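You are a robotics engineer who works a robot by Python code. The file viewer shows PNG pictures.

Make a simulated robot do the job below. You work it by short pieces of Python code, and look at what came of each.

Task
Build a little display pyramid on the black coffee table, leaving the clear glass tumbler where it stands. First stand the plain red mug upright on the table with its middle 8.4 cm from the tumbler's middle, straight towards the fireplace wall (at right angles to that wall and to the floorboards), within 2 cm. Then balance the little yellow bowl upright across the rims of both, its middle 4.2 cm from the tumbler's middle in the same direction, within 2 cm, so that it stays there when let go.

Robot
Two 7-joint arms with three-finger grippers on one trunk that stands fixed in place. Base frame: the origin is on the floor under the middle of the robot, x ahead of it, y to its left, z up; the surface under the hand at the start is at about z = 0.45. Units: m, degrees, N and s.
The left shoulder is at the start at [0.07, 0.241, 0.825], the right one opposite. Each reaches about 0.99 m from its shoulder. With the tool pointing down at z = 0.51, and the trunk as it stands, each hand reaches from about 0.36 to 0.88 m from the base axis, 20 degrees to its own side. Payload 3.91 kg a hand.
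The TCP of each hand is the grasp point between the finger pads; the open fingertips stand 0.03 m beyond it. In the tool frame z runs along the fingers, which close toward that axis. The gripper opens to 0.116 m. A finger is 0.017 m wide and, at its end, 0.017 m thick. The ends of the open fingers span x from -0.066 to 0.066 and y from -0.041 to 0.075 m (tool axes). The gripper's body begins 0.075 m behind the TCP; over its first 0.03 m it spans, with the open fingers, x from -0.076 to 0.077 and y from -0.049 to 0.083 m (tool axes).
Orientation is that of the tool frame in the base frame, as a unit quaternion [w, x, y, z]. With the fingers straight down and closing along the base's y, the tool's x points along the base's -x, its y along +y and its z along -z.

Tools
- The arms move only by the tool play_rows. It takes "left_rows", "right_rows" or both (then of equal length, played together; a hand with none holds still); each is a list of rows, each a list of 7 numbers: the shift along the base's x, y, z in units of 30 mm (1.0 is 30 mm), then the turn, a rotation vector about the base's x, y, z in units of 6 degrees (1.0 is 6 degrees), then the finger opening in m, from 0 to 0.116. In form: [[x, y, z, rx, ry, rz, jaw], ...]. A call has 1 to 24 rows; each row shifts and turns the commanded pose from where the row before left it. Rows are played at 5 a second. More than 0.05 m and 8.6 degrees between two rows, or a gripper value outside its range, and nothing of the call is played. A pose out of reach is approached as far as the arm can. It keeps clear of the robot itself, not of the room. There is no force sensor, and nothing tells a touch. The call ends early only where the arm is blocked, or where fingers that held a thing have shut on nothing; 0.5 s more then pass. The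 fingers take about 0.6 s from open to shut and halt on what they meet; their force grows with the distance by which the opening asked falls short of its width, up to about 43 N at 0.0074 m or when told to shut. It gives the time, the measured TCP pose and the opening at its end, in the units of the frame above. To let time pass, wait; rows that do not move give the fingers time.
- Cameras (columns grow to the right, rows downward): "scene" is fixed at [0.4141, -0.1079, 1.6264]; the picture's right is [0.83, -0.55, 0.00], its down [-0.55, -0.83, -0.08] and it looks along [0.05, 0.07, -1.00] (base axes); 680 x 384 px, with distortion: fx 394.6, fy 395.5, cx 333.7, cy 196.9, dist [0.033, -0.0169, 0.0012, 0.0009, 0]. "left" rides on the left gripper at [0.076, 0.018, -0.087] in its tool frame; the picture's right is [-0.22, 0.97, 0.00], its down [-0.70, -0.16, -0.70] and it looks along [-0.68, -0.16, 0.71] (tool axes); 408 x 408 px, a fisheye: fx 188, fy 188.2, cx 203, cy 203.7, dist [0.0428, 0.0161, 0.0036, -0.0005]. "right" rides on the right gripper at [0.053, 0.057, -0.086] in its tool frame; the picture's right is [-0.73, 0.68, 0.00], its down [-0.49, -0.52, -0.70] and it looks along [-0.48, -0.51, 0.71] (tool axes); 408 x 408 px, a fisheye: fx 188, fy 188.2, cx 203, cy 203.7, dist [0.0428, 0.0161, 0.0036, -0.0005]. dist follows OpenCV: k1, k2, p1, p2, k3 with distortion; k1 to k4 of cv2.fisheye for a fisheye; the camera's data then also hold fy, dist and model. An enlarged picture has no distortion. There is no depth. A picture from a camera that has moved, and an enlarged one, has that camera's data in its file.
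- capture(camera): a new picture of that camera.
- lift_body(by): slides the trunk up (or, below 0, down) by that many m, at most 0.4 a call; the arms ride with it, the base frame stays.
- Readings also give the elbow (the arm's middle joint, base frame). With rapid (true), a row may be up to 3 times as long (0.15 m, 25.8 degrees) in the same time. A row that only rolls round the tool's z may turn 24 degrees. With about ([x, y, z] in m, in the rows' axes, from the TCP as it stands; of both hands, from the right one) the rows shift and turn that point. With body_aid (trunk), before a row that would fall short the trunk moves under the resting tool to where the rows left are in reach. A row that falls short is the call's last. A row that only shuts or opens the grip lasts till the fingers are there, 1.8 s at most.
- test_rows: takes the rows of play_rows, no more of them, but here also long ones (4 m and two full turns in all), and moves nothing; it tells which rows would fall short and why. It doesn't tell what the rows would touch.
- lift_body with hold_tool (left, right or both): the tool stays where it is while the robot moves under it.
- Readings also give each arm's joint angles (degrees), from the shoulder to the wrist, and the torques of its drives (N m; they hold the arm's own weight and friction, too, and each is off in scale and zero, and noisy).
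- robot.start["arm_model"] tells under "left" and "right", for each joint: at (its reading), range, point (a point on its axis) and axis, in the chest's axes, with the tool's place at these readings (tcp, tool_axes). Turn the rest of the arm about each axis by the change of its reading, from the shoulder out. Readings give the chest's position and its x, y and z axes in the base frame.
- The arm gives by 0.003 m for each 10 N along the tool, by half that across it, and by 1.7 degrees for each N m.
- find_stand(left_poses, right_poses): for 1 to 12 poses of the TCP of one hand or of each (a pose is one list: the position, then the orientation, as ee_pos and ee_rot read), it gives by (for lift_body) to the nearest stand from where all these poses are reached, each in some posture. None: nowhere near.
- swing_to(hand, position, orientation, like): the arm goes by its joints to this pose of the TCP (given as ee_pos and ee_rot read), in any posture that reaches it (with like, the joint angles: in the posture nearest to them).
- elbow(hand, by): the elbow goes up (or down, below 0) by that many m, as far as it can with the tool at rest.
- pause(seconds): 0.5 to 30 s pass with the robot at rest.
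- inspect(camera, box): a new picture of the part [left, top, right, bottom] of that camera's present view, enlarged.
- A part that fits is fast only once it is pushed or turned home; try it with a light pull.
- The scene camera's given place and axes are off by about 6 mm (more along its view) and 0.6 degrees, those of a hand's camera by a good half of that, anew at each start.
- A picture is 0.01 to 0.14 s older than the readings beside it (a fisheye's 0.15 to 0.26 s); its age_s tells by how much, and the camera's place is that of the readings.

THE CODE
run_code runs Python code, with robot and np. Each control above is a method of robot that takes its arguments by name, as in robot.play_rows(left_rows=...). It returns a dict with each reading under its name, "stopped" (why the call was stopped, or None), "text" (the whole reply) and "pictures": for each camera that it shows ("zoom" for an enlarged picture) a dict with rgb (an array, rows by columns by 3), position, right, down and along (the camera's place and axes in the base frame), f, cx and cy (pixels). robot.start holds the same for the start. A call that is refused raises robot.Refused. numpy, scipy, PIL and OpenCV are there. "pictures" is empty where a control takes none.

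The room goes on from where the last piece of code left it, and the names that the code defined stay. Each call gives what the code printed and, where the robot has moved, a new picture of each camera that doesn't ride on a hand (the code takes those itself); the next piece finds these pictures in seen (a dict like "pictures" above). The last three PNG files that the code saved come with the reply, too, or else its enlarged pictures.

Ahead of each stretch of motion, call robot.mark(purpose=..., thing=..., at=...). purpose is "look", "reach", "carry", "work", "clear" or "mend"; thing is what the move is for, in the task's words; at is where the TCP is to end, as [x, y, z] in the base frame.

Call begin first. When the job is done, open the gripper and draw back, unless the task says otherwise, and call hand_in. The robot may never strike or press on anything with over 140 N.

Request:
begin()

```text
The code runs in /workdir/runs/start0.
t: 0.0
left_ee_pos: [0.5718, 0.2731, 0.797]
left_ee_rot: [-0.001, 0.0, 1.0, 0.0]
left_finger_gap: 0.1159
left_joint angles: [163.6, 3.2, -1.7, 100.3, 17.9, -74.4, 19.6]
left_joint torques: [18.6, -2.52, 0.52, -11.1, 0.09, 0.2, 0.15]
left_elbow: [0.2048, 0.2648, 1.1717]
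right_ee_pos: [0.5835, -0.2008, 0.7199]
right_ee_rot: [-0.001, -0.001, 1.0, 0.0]
right_finger_gap: 0.1161
right_joint angles: [156.4, -0.4, 5.2, 102.7, 14.8, -62.8, 23.2]
right_joint torques: [18.16, 1.04, -0.19, -8.63, -0.08, 0.23, -0.06]
right_elbow: [0.2466, -0.2357, 1.15]
trunk travel left (down, up): [-0.362, 0.478]
chest position: [0.0018, -0.0002, 0.8247]
chest axes: [[1.0, -0.0002, -0.0037], [0.0002, 1.0, -0.0002], [0.0037, 0.0002, 1.0]]
at 0 s; pictures: scene
```

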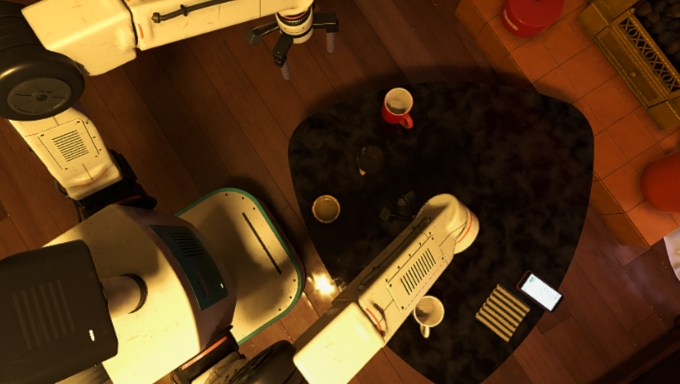

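```python
from PIL import Image
import cv2
print(robot.start.keys())
print(robot.start['arm_model'])
s=robot.capture(camera='scene')
P=s['pictures']['scene']
print({k:v for k,v in P.items() if k!='rgb'})
Image.fromarray(P['rgb']).resize((1360,768),Image.LANCZOS).save('scene.png')
z=robot.inspect(camera='scene',box=[290,70,450,240])
Z=z['pictures']['zoom']
print({k:(v if k!='rgb' else v.shape) for k,v in Z.items()})
Image.fromarray(Z['rgb']).save('z.png')
l=robot.capture(camera='left')['pictures']['left']
r=robot.capture(camera='right')['pictures']['right']
print({k:v for k,v in l.items() if k!='rgb'})
print({k:v for k,v in r.items() if k!='rgb'})
Image.fromarray(np.hstack([l['rgb'],r['rgb']])).resize((1632,816),Image.LANCZOS).save('hands.png')
```

```text
dict_keys(['stopped', 'text', 't', 'left_ee_pos', 'left_ee_rot', 'left_finger_gap', 'left_joint angles', 'left_joint torques', 'left_elbow', 'right_ee_pos', 'right_ee_rot', 'right_finger_gap', 'right_joint angles', 'right_joint torques', 'right_elbow', 'trunk travel left (down, up)', 'chest position', 'chest axes', 'pictures', 'arm_model'])
{'left': {'at': [163.62, 3.22, -1.69, 100.26, 17.86, -74.39, 19.56], 'range': [[-66.0, 170.0], [-23.0, 147.0], [-147.0, 147.0], [2.0, 144.0], [-164.0, 164.0], [-164.0, 164.0], [-172.0, 172.0]], 'point': [[0.067, 0.1649, 0.0007], [0.067, 0.2408, 0.0007], [0.0978, 0.247, 0.1072], [0.2011, 0.2625, 0.3465], [0.3272, 0.2668, 0.3199], [0.5644, 0.2718, 0.2016], [0.5647, 0.2719, 0.1466]], 'axis': [[0.0, -1.0, -0.0002], [-0.9604, -0.0001, 0.2785], [-0.278, -0.0559, -0.9589], [-0.0439, 0.998, -0.0455], [-0.8947, -0.019, 0.4462], [-0.2933, -0.816, 0.498], [-0.0064, -0.0003, 1.0]], 'slides': [False, False, False, False, False, False, False], 'tcp': [0.5658, 0.2719, -0.0234], 'tool_axes': [[-1.0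, 0.0003, -0.0064], [0.0003, 1.0, 0.0003], [0.0064, 0.0003, -1.0]]}, 'right': {'at': [156.35, -0.39, 5.19, 102.66, 14.79, -62.75, 23.15], 'range': [[-66.0, 170.0], [-23.0, 147.0], [-147.0, 147.0], [2.0, 144.0], [-164.0, 164.0], [-164.0, 164.0], [-172.0, 172.0]], 'point': [[0.067, -0.1653, 0.0006], [0.067, -0.2412, 0.0006], [0.1111, -0.2404, 0.1024], [0.2439, -0.2358, 0.3272], [0.3633, -0.2241, 0.2801], [0.5765, -0.201, 0.1242], [0.5769, -0.201, 0.0692]], 'axis': [[0.0, -1.0, -0.0002], [0.9175, 0.0001, -0.3978], [0.3977, 0.0067, 0.9175], [-0.0857, 0.9959, 0.0299], [0.8041, 0.0869, -0.5882], [0.3438, -0.7962, -0.4979], [0.0066, 0.0, -1.0]], 'slides': [False, False, False, False, False, False, False], 'tcp': [0.578, -0.201, -0.1008], 'tool_axes': [[-1.0, -0.0001, -0.0066], [-0.0001, 1.0, 0.0], [0.0066, 0.0, -1.0]]}}
{'position': array([ 0.4141, -0.1079,  1.6264]), 'right': array([ 0.8332, -0.553 ,  0.    ]), 'down': array([-0.5511, -0.8302, -0.0847]), 'along': array([ 0.0468,  0.0706, -0.9964]), 'f': 394.6, 'cx': 333.7, 'cy': 196.9, 'fy': 395.5, 'dist': array([ 0.033 , -0.0169,  0.0012,  0.0009,  0.    ]), 'model': 'radial', 'age_s': 0.099}
{'position': array([ 0.4141, -0.1079,  1.6264]), 'right': array([ 0.8332, -0.553 ,  0.    ]), 'down': array([-0.5511, -0.8302, -0.0847]), 'along': array([ 0.0468,  0.0706, -0.9964]), 'f': 897.2, 'cx': 257.9, 'cy': 287.2, 'age_s': 0.099, 'rgb': (385, 680, 3)}
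{'position': array([0.4946, 0.2891, 0.8838]), 'right': array([ 2.247e-01,  9.744e-01, -6.000e-04]), 'down': array([ 0.6967, -0.1602,  0.6993]), 'along': array([ 0.6813, -0.1576, -0.7148]), 'f': 188.0, 'cx': 203.0, 'cy': 203.7, 'fy': 188.2, 'dist': array([ 0.0428,  0.0161,  0.0036, -0.0005]), 'model': 'fisheye', 'age_s': 0.207}
{'position': array([ 0.5303, -0.143 ,  0.8063]), 'right': array([ 0.7331,  0.68  , -0.0011]), 'down': array([ 0.4863, -0.5232,  0.6999]), 'along': array([ 0.4754, -0.5136, -0.7143]), 'f': 188.0, 'cx': 203.0, 'cy': 203.7, 'fy': 188.2, 'dist': array([ 0.0428,  0.0161,  0.0036, -0.0005]), 'model': 'fisheye', 'age_s': 0.193}
at 0 s; pictures: scene.png, z.png, hands.png
```

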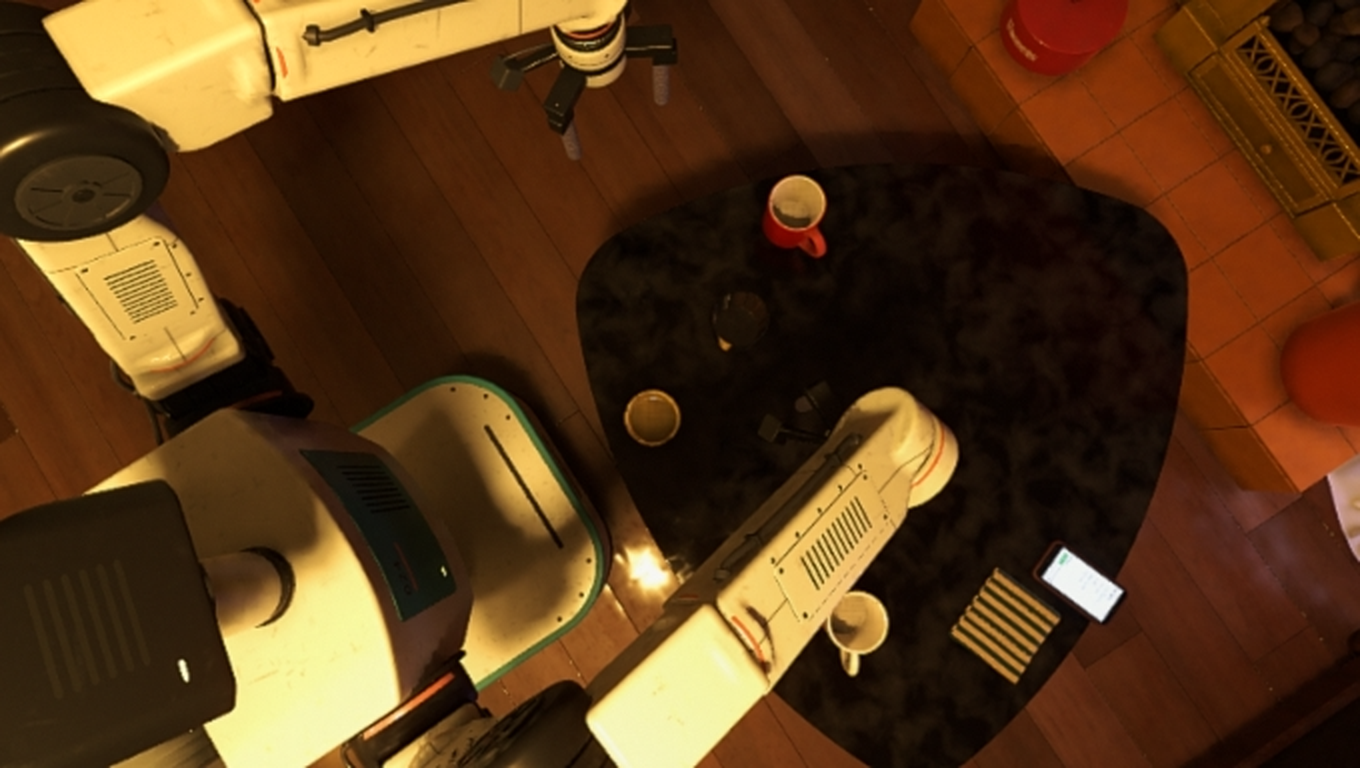

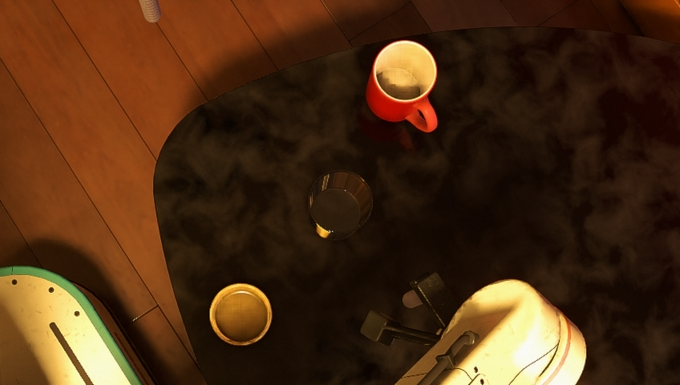

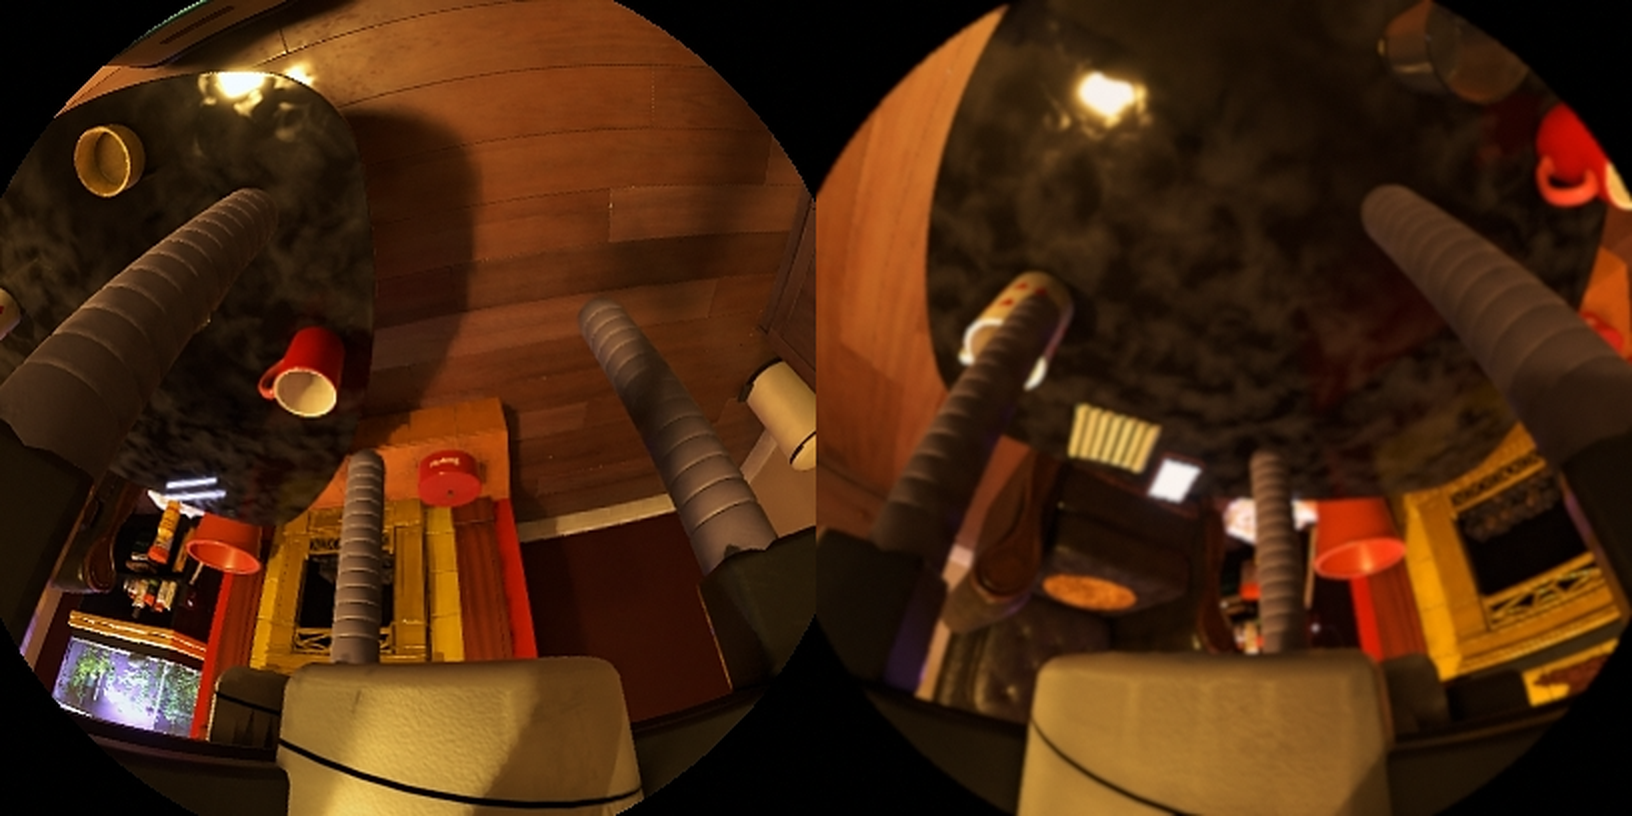

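```python
def zoom(cam,box):
    return robot.inspect(camera=cam,box=box)['pictures']['zoom']
def info(Z): print({k:(v if k!='rgb' else v.shape) for k,v in Z.items()})
def gam(a,g=0.6): return (255*(a/255.)**g).astype(np.uint8)
zm=zoom('scene',[345,77,455,139]); zt=zoom('scene',[315,129,425,191]); zb=zoom('scene',[271,177,381,239])
for Z,n in((zm,'zm'),(zt,'zt'),(zb,'zb')):
    info(Z); Image.fromarray(gam(Z['rgb'])).resize((1360,int(Z['rgb'].shape[0]*2)),Image.LANCZOS).save(n+'.png')
```

```text
{'position': array([ 0.4141, -0.1079,  1.6264]), 'right': array([ 0.8332, -0.553 ,  0.    ]), 'down': array([-0.5511, -0.8302, -0.0847]), 'along': array([ 0.0468,  0.0706, -0.9964]), 'f': 2449.3, 'cx': -69.8, 'cy': 741.6, 'age_s': 0.099, 'rgb': (385, 680, 3)}
{'position': array([ 0.4141, -0.1079,  1.6264]), 'right': array([ 0.8332, -0.553 ,  0.    ]), 'down': array([-0.5511, -0.8302, -0.0847]), 'along': array([ 0.0468,  0.0706, -0.9964]), 'f': 2443.8, 'cx': 115.6, 'cy': 420.5, 'age_s': 0.099, 'rgb': (385, 680, 3)}
{'position': array([ 0.4141, -0.1079,  1.6264]), 'right': array([ 0.8332, -0.553 ,  0.    ]), 'down': array([-0.5511, -0.8302, -0.0847]), 'along': array([ 0.0468,  0.0706, -0.9964]), 'f': 2440.2, 'cx': 387.5, 'cy': 124.0, 'age_s': 0.099, 'rgb': (385, 680, 3)}
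at 0 s; pictures: zm.png, zt.png, zb.png
```

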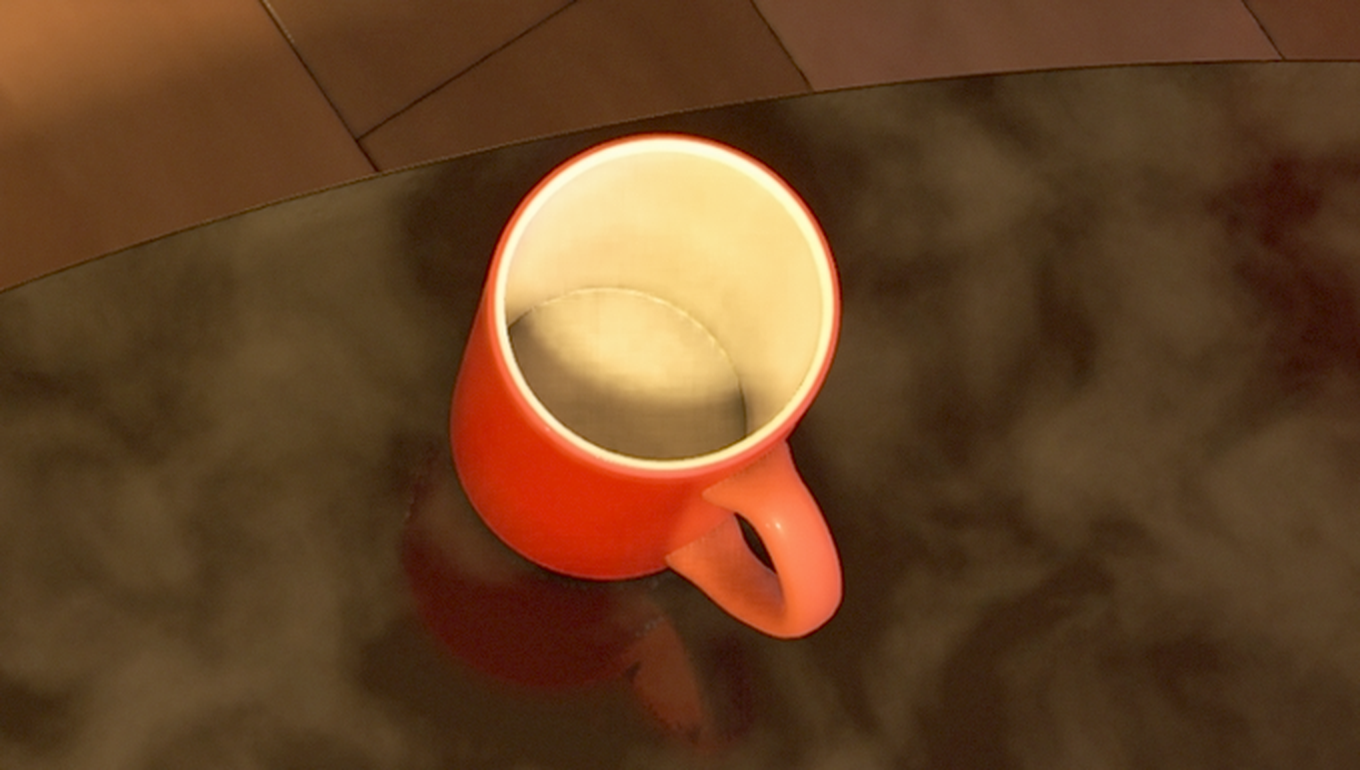

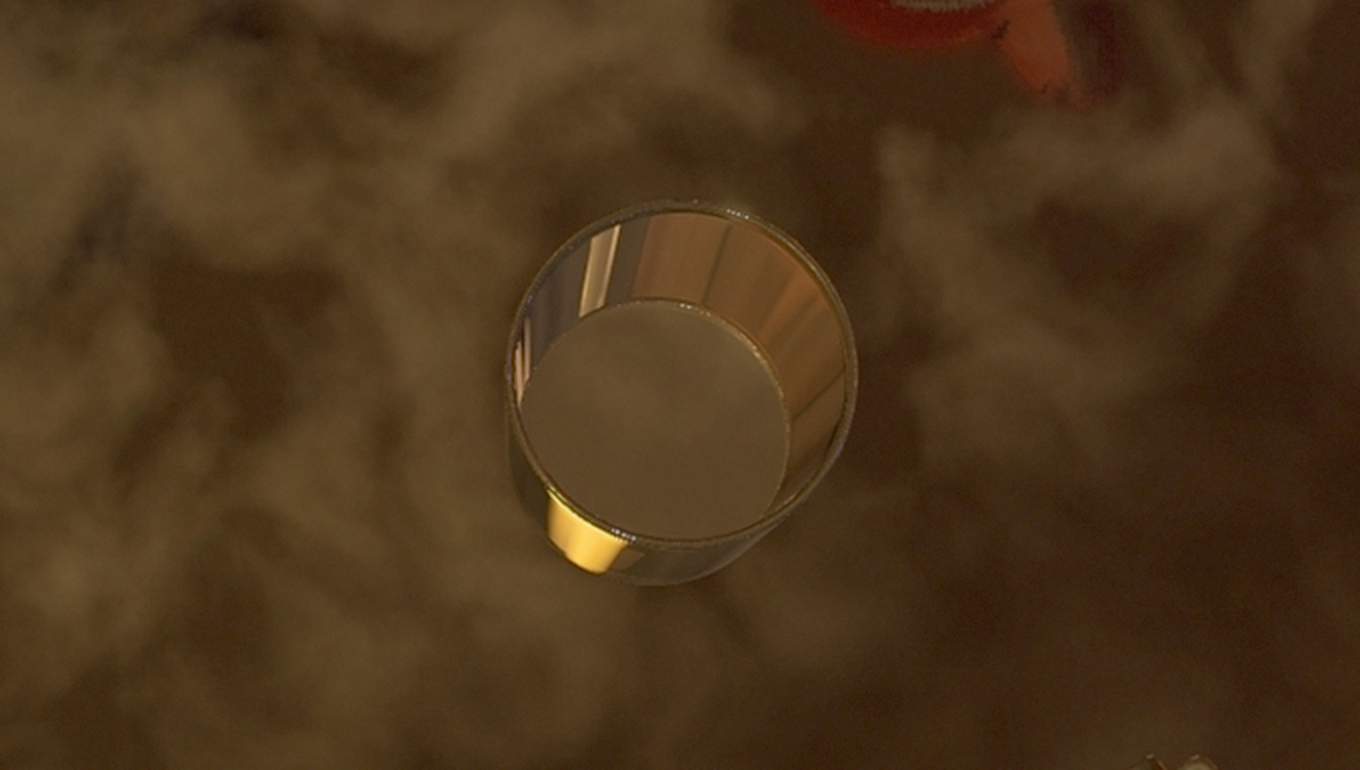

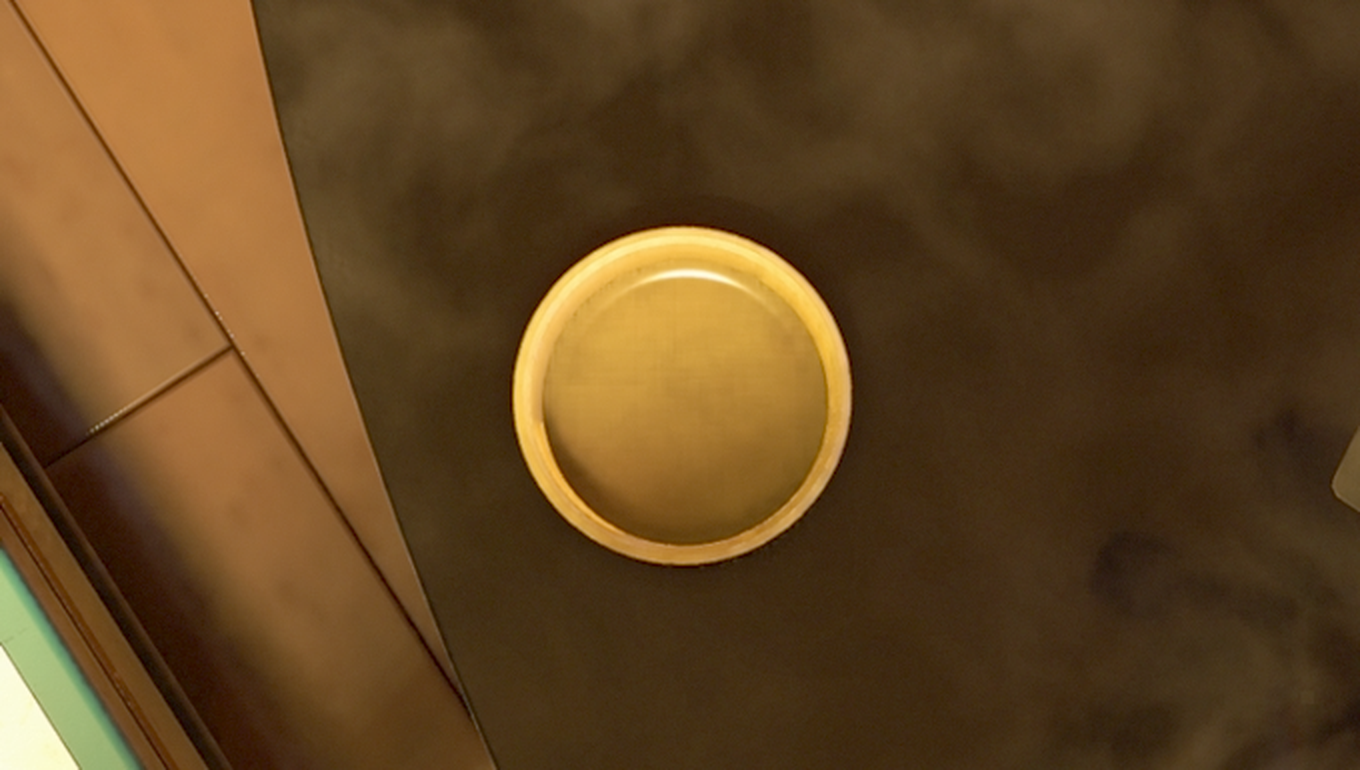

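```python
lm=zoom('left',[112,150,192,220]); lb=zoom('left',[20,45,90,115]); rt=zoom('right',[270,0,408,120])
for Z,n in((lm,'lm'),(lb,'lb'),(rt,'rt')):
    info(Z); Image.fromarray(gam(Z['rgb'])).resize((Z['rgb'].shape[1]*2,int(Z['rgb'].shape[0]*2)),Image.LANCZOS).save(n+'.png')
```

```text
{'position': array([0.4946, 0.2891, 0.8838]), 'right': array([ 2.247e-01,  9.744e-01, -6.000e-04]), 'down': array([ 0.6967, -0.1602,  0.6993]), 'along': array([ 0.6813, -0.1576, -0.7148]), 'f': 861.7, 'cx': 458.4, 'cy': 299.0, 'age_s': 0.207, 'rgb': (408, 408, 3)}
{'position': array([0.4946, 0.2891, 0.8838]), 'right': array([ 2.247e-01,  9.744e-01, -6.000e-04]), 'down': array([ 0.6967, -0.1602,  0.6993]), 'along': array([ 0.6813, -0.1576, -0.7148]), 'f': 258.4, 'cx': 554.0, 'cy': 554.0, 'age_s': 0.207, 'rgb': (408, 408, 3)}
{'position': array([ 0.5303, -0.143 ,  0.8063]), 'right': array([ 0.7331,  0.68  , -0.0011]), 'down': array([ 0.4863, -0.5232,  0.6999]), 'along': array([ 0.4754, -0.5136, -0.7143]), 'f': 233.0, 'cx': -91.9, 'cy': 499.5, 'age_s': 0.193, 'rgb': (408, 408, 3)}
at 0 s; pictures: lm.png, lb.png, rt.png
```

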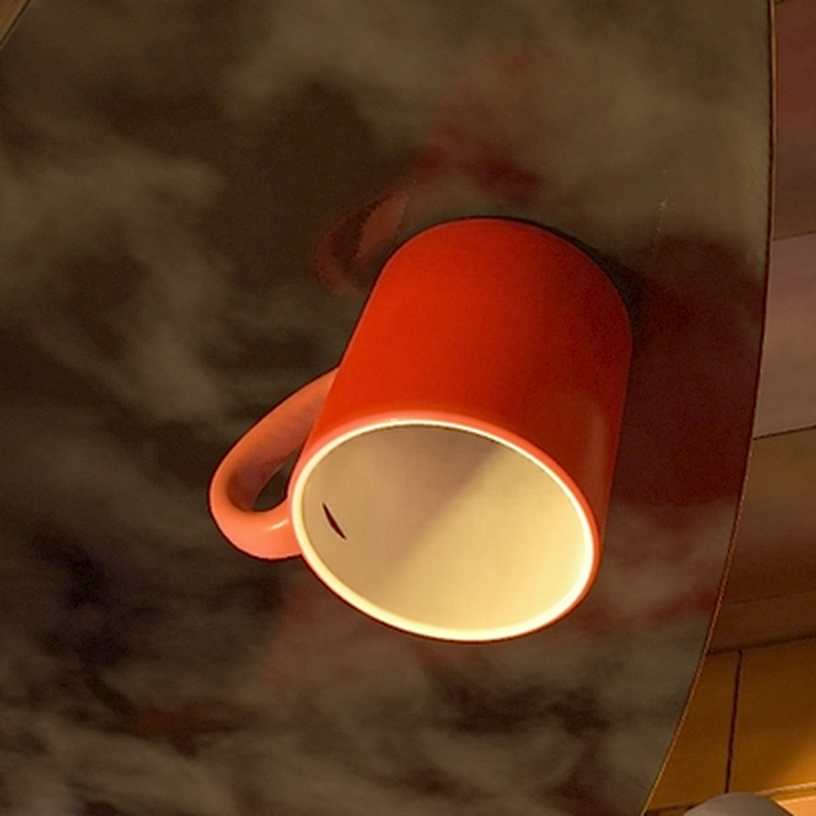

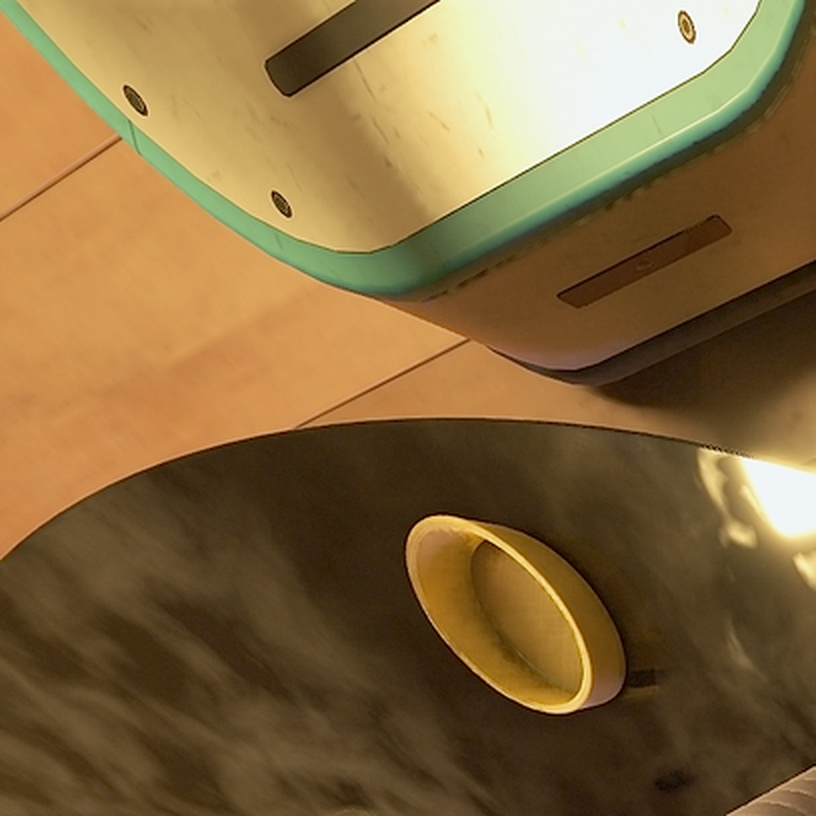

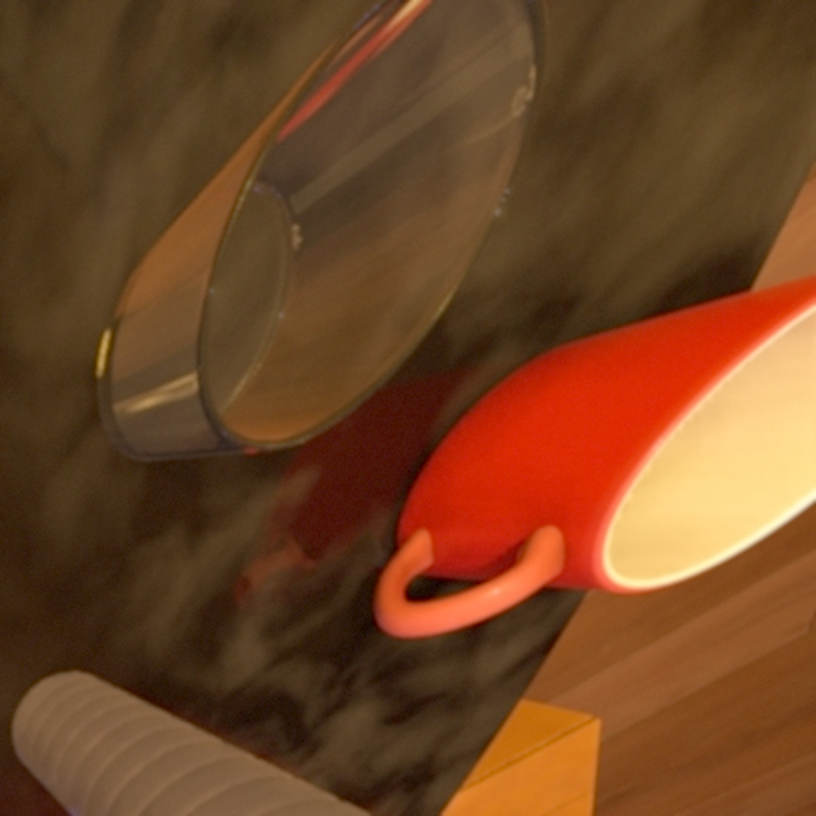

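```python
from scipy.optimize import least_squares
from scipy.spatial.transform import Rotation as Rot
from scipy.ndimage import map_coordinates, gaussian_filter
def Rm(Z): return np.array([Z['right'],Z['down'],Z['along']])
def proj(Z,X):
    X=np.atleast_2d(X); c=(X-Z['position'])@Rm(Z).T
    if Z.get('model')=='fisheye':
        r=np.hypot(c[:,0],c[:,1]); th=np.arctan2(r,c[:,2]); k=Z['dist']
        td=th*(1+k[0]*th**2+k[1]*th**4+k[2]*th**6+k[3]*th**8)
        return np.c_[Z['cx']+Z['f']*td*c[:,0]/r, Z['cy']+Z['fy']*td*c[:,1]/r]
    x=c[:,0]/c[:,2]; y=c[:,1]/c[:,2]
    if Z.get('model')=='radial':
        k1,k2,p1,p2,k3=Z['dist']; r2=x*x+y*y; d=1+k1*r2+k2*r2*r2
        x,y=x*d+2*p1*x*y+p2*(r2+2*x*x), y*d+p1*(r2+2*y*y)+2*p2*x*y
    return np.c_[Z['cx']+Z['f']*x, Z['cy']+Z.get('fy',Z['f'])*y]
def ray(Z,uv):
    uv=np.atleast_2d(np.array(uv,float))
    K=np.array([[Z['f'],0,Z['cx']],[0,Z.get('fy',Z['f']),Z['cy']],[0,0,1]])
    if Z.get('model')=='fisheye':
        x=(uv[:,0]-Z['cx'])/Z['f']; y=(uv[:,1]-Z['cy'])/Z['fy']; td=np.hypot(x,y); th=td.copy(); k=Z['dist']
        for _ in range(30): th=td/(1+k[0]*th**2+k[1]*th**4+k[2]*th**6+k[3]*th**8)
        c=np.c_[np.sin(th)*x/td,np.sin(th)*y/td,np.cos(th)]
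    else:
        if Z.get('model')=='radial': n=cv2.undistortPoints(uv.reshape(-1,1,2),K,np.array(Z['dist'])).reshape(-1,2)
        else: n=np.c_[(uv[:,0]-Z['cx'])/Z['f'],(uv[:,1]-Z['cy'])/Z['f']]
        c=np.c_[n,np.ones(len(n))]
    d=c@Rm(Z); return d/np.linalg.norm(d,axis=1)[:,None]
def onz(Z,uv,z):
    d=ray(Z,uv); t=(z-Z['position'][2])/d[:,2]; return Z['position']+d*t[:,None]
def h(p,s=2): return (np.array(p,float)+.5)/s-.5
def circ(c,r,z,n=120):
    a=np.linspace(0,2*np.pi,n); return np.c_[c[0]+r*np.cos(a),c[1]+r*np.sin(a),np.full(n,z)]
def fitc(obs,x0,z=None):
    def res(p):
        zz=p[3] if z is None else z
        return np.concatenate([np.linalg.norm(onz(Z,uv,zz)[:,:2]-p[:2],axis=1)-p[2] for Z,uv in obs])
    o=least_squares(res,x0 if z is None else x0[:3]); return o.x.round(4), np.abs(o.fun).max().round(4)
mug_s=h([(660,134),(841,300),(487,300),(665,480),(790,186),(540,183),(790,428),(540,430)])
mug_l=h([(288,505),(410,409),(600,560),(480,643),(330,436),(560,465),(350,600),(570,612)])
mug_r=h([(600,560),(635,591),(700,390),(730,557),(640,460),(780,323),(800,509)])
print('mug rim s+l',fitc([(zm,mug_s),(lm,mug_l)],[.7,.1,.04,.54]))
print('mug rim s+r',fitc([(zm,mug_s),(rt,mug_r)],[.7,.1,.04,.54]))
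print('mug rim l+r',fitc([(lm,mug_l),(rt,mug_r)],[.7,.1,.04,.54]))
mb_s=h([(451,430),(470,500),(530,560),(610,580),(660,572)])
mb_l=h([(395,250),(440,223),(490,217),(560,236),(610,275),(632,330)])
mb_r=h([(398,525),(420,470),(470,410),(520,368)])
print('mug base',fitc([(zm,mb_s),(lm,mb_l),(rt,mb_r)],[.7,.1,.04,.45]))
for o in [(zm,mb_s),(lm,mb_l)]: print(fitc([o],[.7,.1,.04],z=.452))
t_s=h([(685,199),(858,370),(505,372),(680,546),(808,250),(560,247),(805,497),(556,495)])
t_r=h([(197,360),(270,449),(545,50),(440,320),(505,200),(250,175),(330,55),(350,412),(215,420)])
print('tumbler rim',fitc([(zt,t_s),(rt,t_r)],[.6,0,.04,.54]))
b_s=h([(683,226),(852,395),(513,395),(683,566),(803,276),(563,276),(803,516),(563,516)])
b_l=h([(405,555),(440,515),(555,714),(592,670),(470,668),(550,585),(500,535),(425,612)])
print('bowl rim',fitc([(zb,b_s),(lb,b_l)],[.4,0,.04,.48]))
bb_l=h([(626,665),(600,600),(560,553),(520,530),(615,697)])
for z in(.44,.45,.46):print(z,fitc([(lb,bb_l)],[.4,0,.04],z=z))
# floorboards
for Z,p in((zb,[(8,0),(468,708)]),(zm,[(262,0),(378,170)])):
    a=onz(Z,h(p),0); d=a[1]-a[0]; print(a,np.degrees(np.arctan2(d[1],d[0])))
```

```text
mug rim s+l (array([0.7684, 0.0937, 0.041 , 0.5394]), np.float64(0.0035))
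mug rim s+r (array([0.7572, 0.0916, 0.0382, 0.5566]), np.float64(0.0074))
mug rim l+r (array([0.759 , 0.1026, 0.0397, 0.5519]), np.float64(0.0028))
mug base (array([-8.574124e+02,  4.137420e+01,  8.591343e+02,  4.726000e-01]), np.float64(0.0301))
(array([-254.4919, -102.5498,  275.0909]), np.float64(0.0085))
(array([-543.3778,  396.5249,  673.209 ]), np.float64(0.0129))
tumbler rim (array([ 6.013e-01, -3.000e-04,  3.730e-02,  5.672e-01]), np.float64(0.0035))
bowl rim (array([ 0.4285, -0.0434,  0.0403,  0.4867]), np.float64(0.0029))
0.44 (array([106.7091, 572.4068, 582.2176]), np.float64(0.0126))
0.45 (array([116.3848, 624.6583, 635.3501]), np.float64(0.0124))
0.46 (array([176.2355, 946.9422, 963.1369]), np.float64(0.0121))
[[ 0.3220172   0.2197085   0.        ]
 [ 0.32085205 -0.06372853  0.        ]] -90.23552794056683
[[0.8864682  0.35580915 0.        ]
 [0.88605294 0.28441095 0.        ]] -90.33323354004479
at 0 s; pictures: none, as the robot has not moved
```

```python
S0=robot.start
def pose(S,hand):
    q=S[hand+'_ee_rot']; return np.array(S[hand+'_ee_pos']),Rot.from_quat([q[1],q[2],q[3],q[0]]).as_matrix()
def fing(S,hand,rad=.0665,z=0.03):
    p,R=pose(S,hand); return np.array([p+R@np.array([rad*np.cos(a),rad*np.sin(a),z]) for a in np.radians([90,210,330])])
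def show(Z,name,curves=(),s=2,g=.6,pts=()):
    im=cv2.resize(gam(Z['rgb'],g),None,fx=s,fy=s,interpolation=cv2.INTER_CUBIC)
    for c in curves:
        uv=(proj(Z,c)+.5)*s-.5
        for u in uv:
            if np.all(np.abs(u)<5000): cv2.circle(im,(int(round(u[0])),int(round(u[1]))),1,(0,255,255),-1)
    for c in pts:
        for u in (np.array(c)+.5)*s-.5: cv2.circle(im,(int(round(u[0])),int(round(u[1]))),1,(0,255,0),-1)
    Image.fromarray(im).save(name+'.png')
def fcurves(S,hand,rad=.0665,zs=(.0215,0,-.02)):
    cs=[]
    for z in zs:
        for f in fing(S,hand,rad,z): cs.append(circ(f,.0085,f[2],24))
    cs.append(fing(S,hand,rad,.03)); return cs
zf=zoom('scene',[235,10,355,90])
show(zf,'zf',fcurves(S0,'left'))
show(l,'l',fcurves(S0,'left'),s=3); show(r,'r',fcurves(S0,'right'),s=3)
```

```text
at 0 s; pictures: zf.png, l.png, r.png
```

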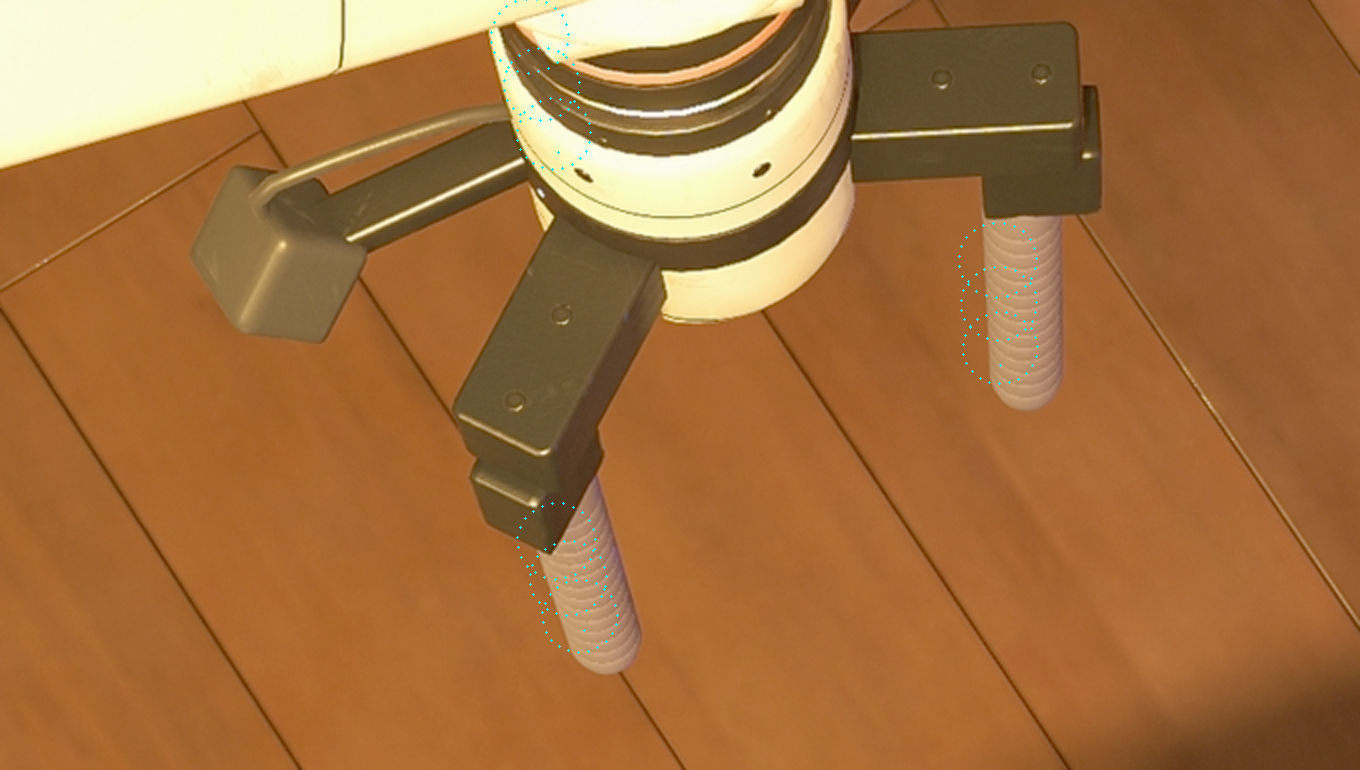

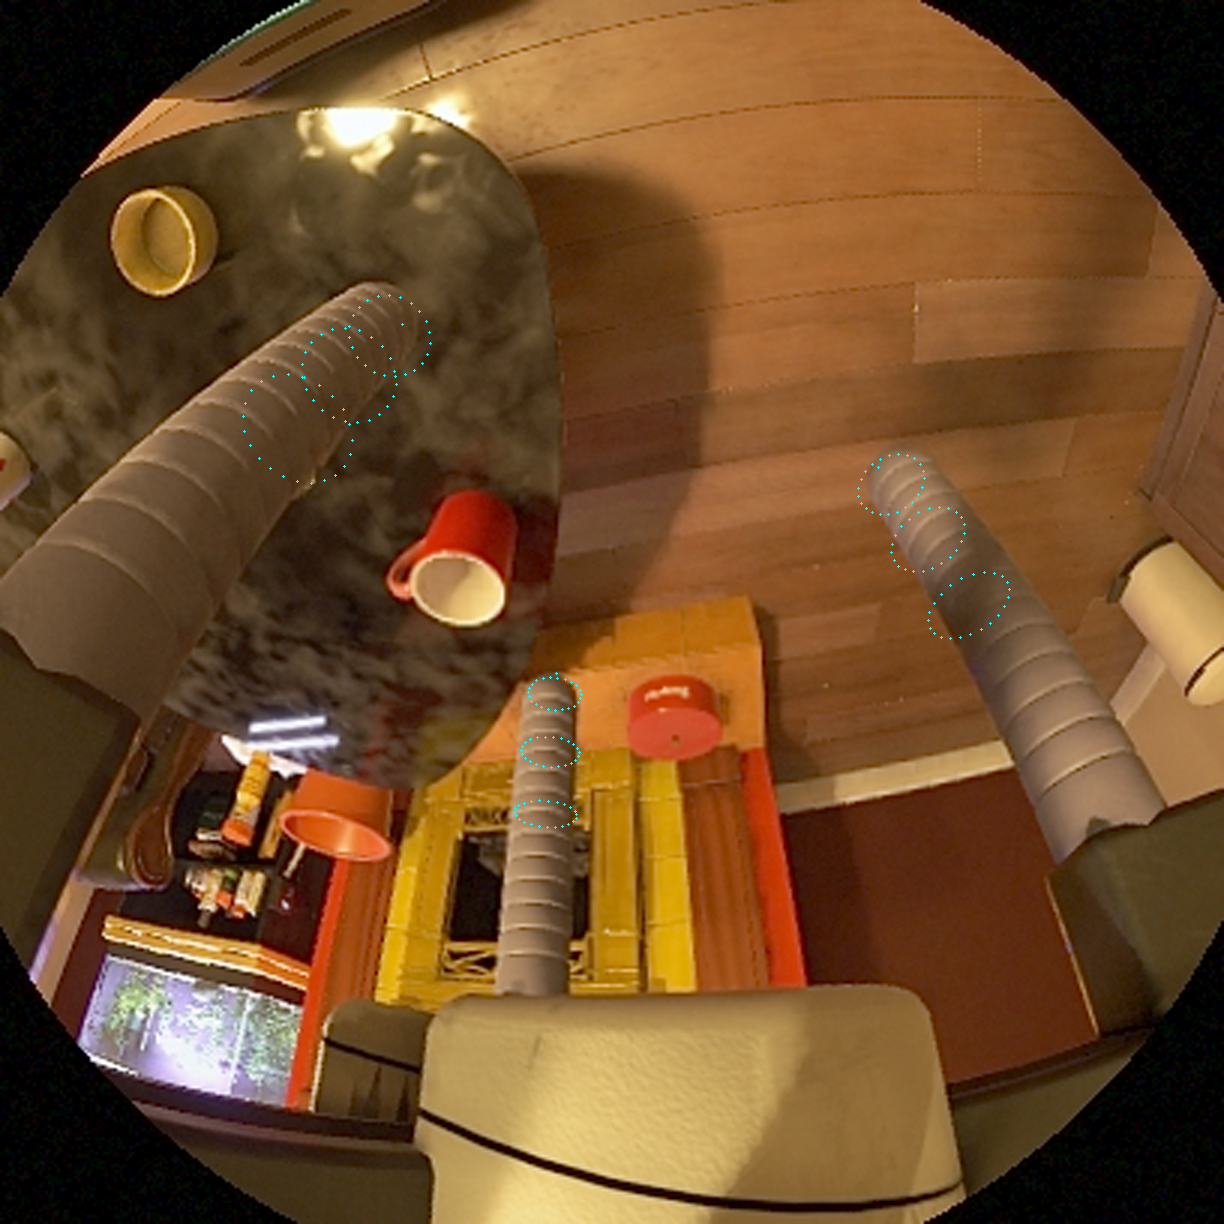

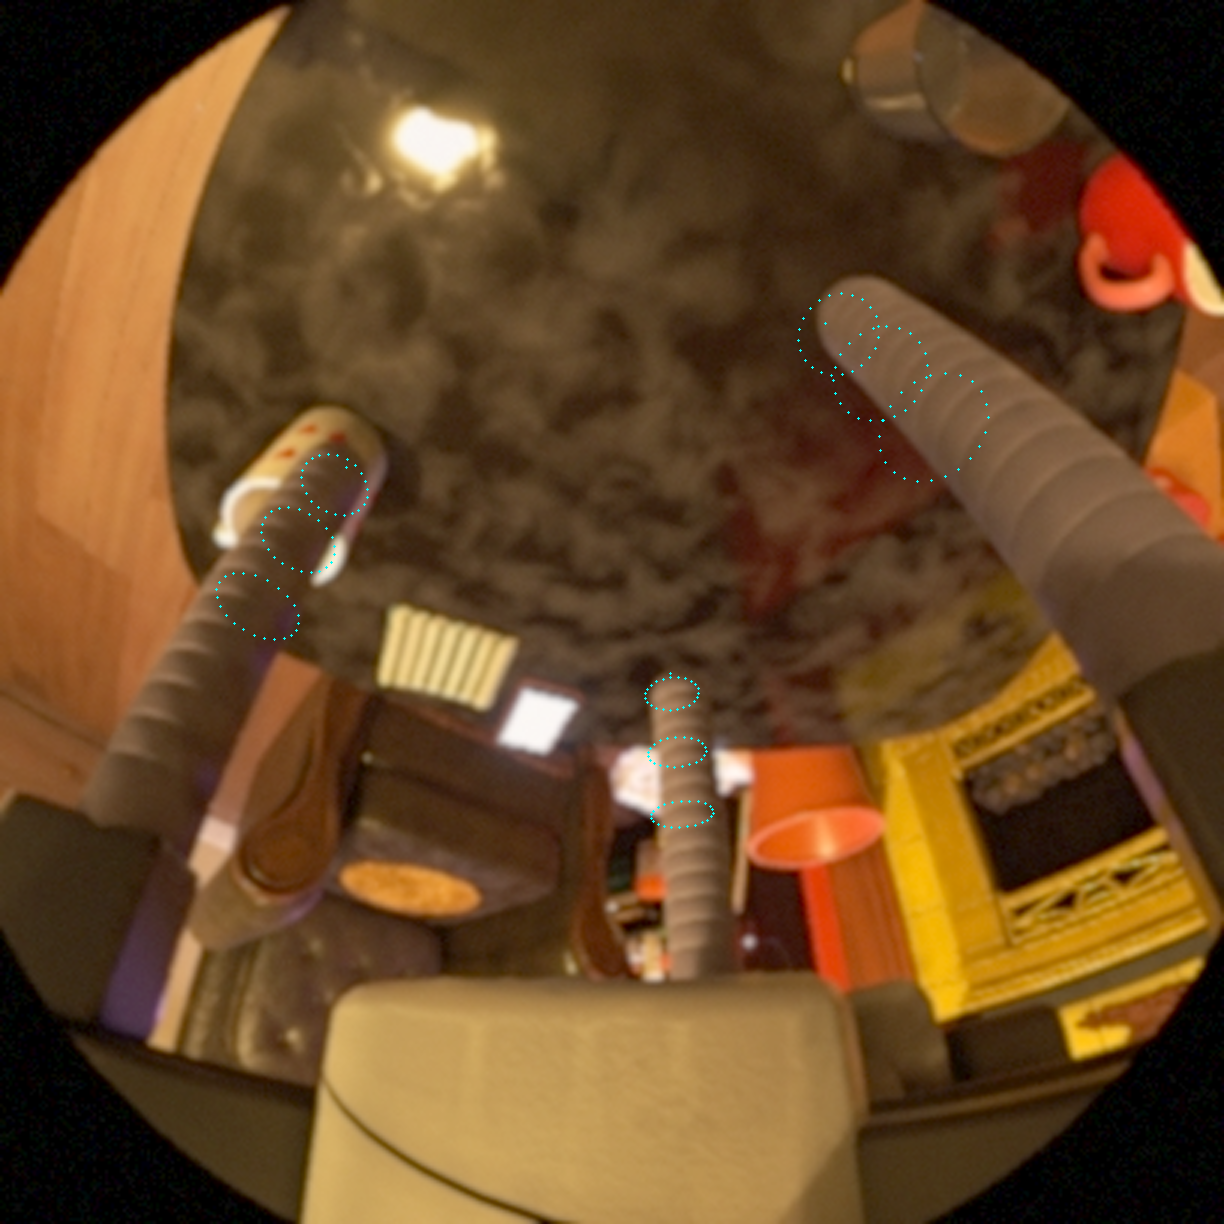

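```python
lf=zoom('left',[70,70,350,350]); rf=zoom('right',[60,70,340,350])
info(lf);info(rf)
show(lf,'lf',s=3,g=.5); show(rf,'rf',s=3,g=.5)
```

```text
{'position': array([0.4946, 0.2891, 0.8838]), 'right': array([ 2.247e-01,  9.744e-01, -6.000e-04]), 'down': array([ 0.6967, -0.1602,  0.6993]), 'along': array([ 0.6813, -0.1576, -0.7148]), 'f': 183.9, 'cx': 189.1, 'cy': 190.5, 'age_s': 0.207, 'rgb': (408, 408, 3)}
{'position': array([ 0.5303, -0.143 ,  0.8063]), 'right': array([ 0.7331,  0.68  , -0.0011]), 'down': array([ 0.4863, -0.5232,  0.6999]), 'along': array([ 0.4754, -0.5136, -0.7143]), 'f': 184.5, 'cx': 210.1, 'cy': 190.8, 'age_s': 0.193, 'rgb': (408, 408, 3)}
at 0 s; pictures: lf.png, rf.png
```

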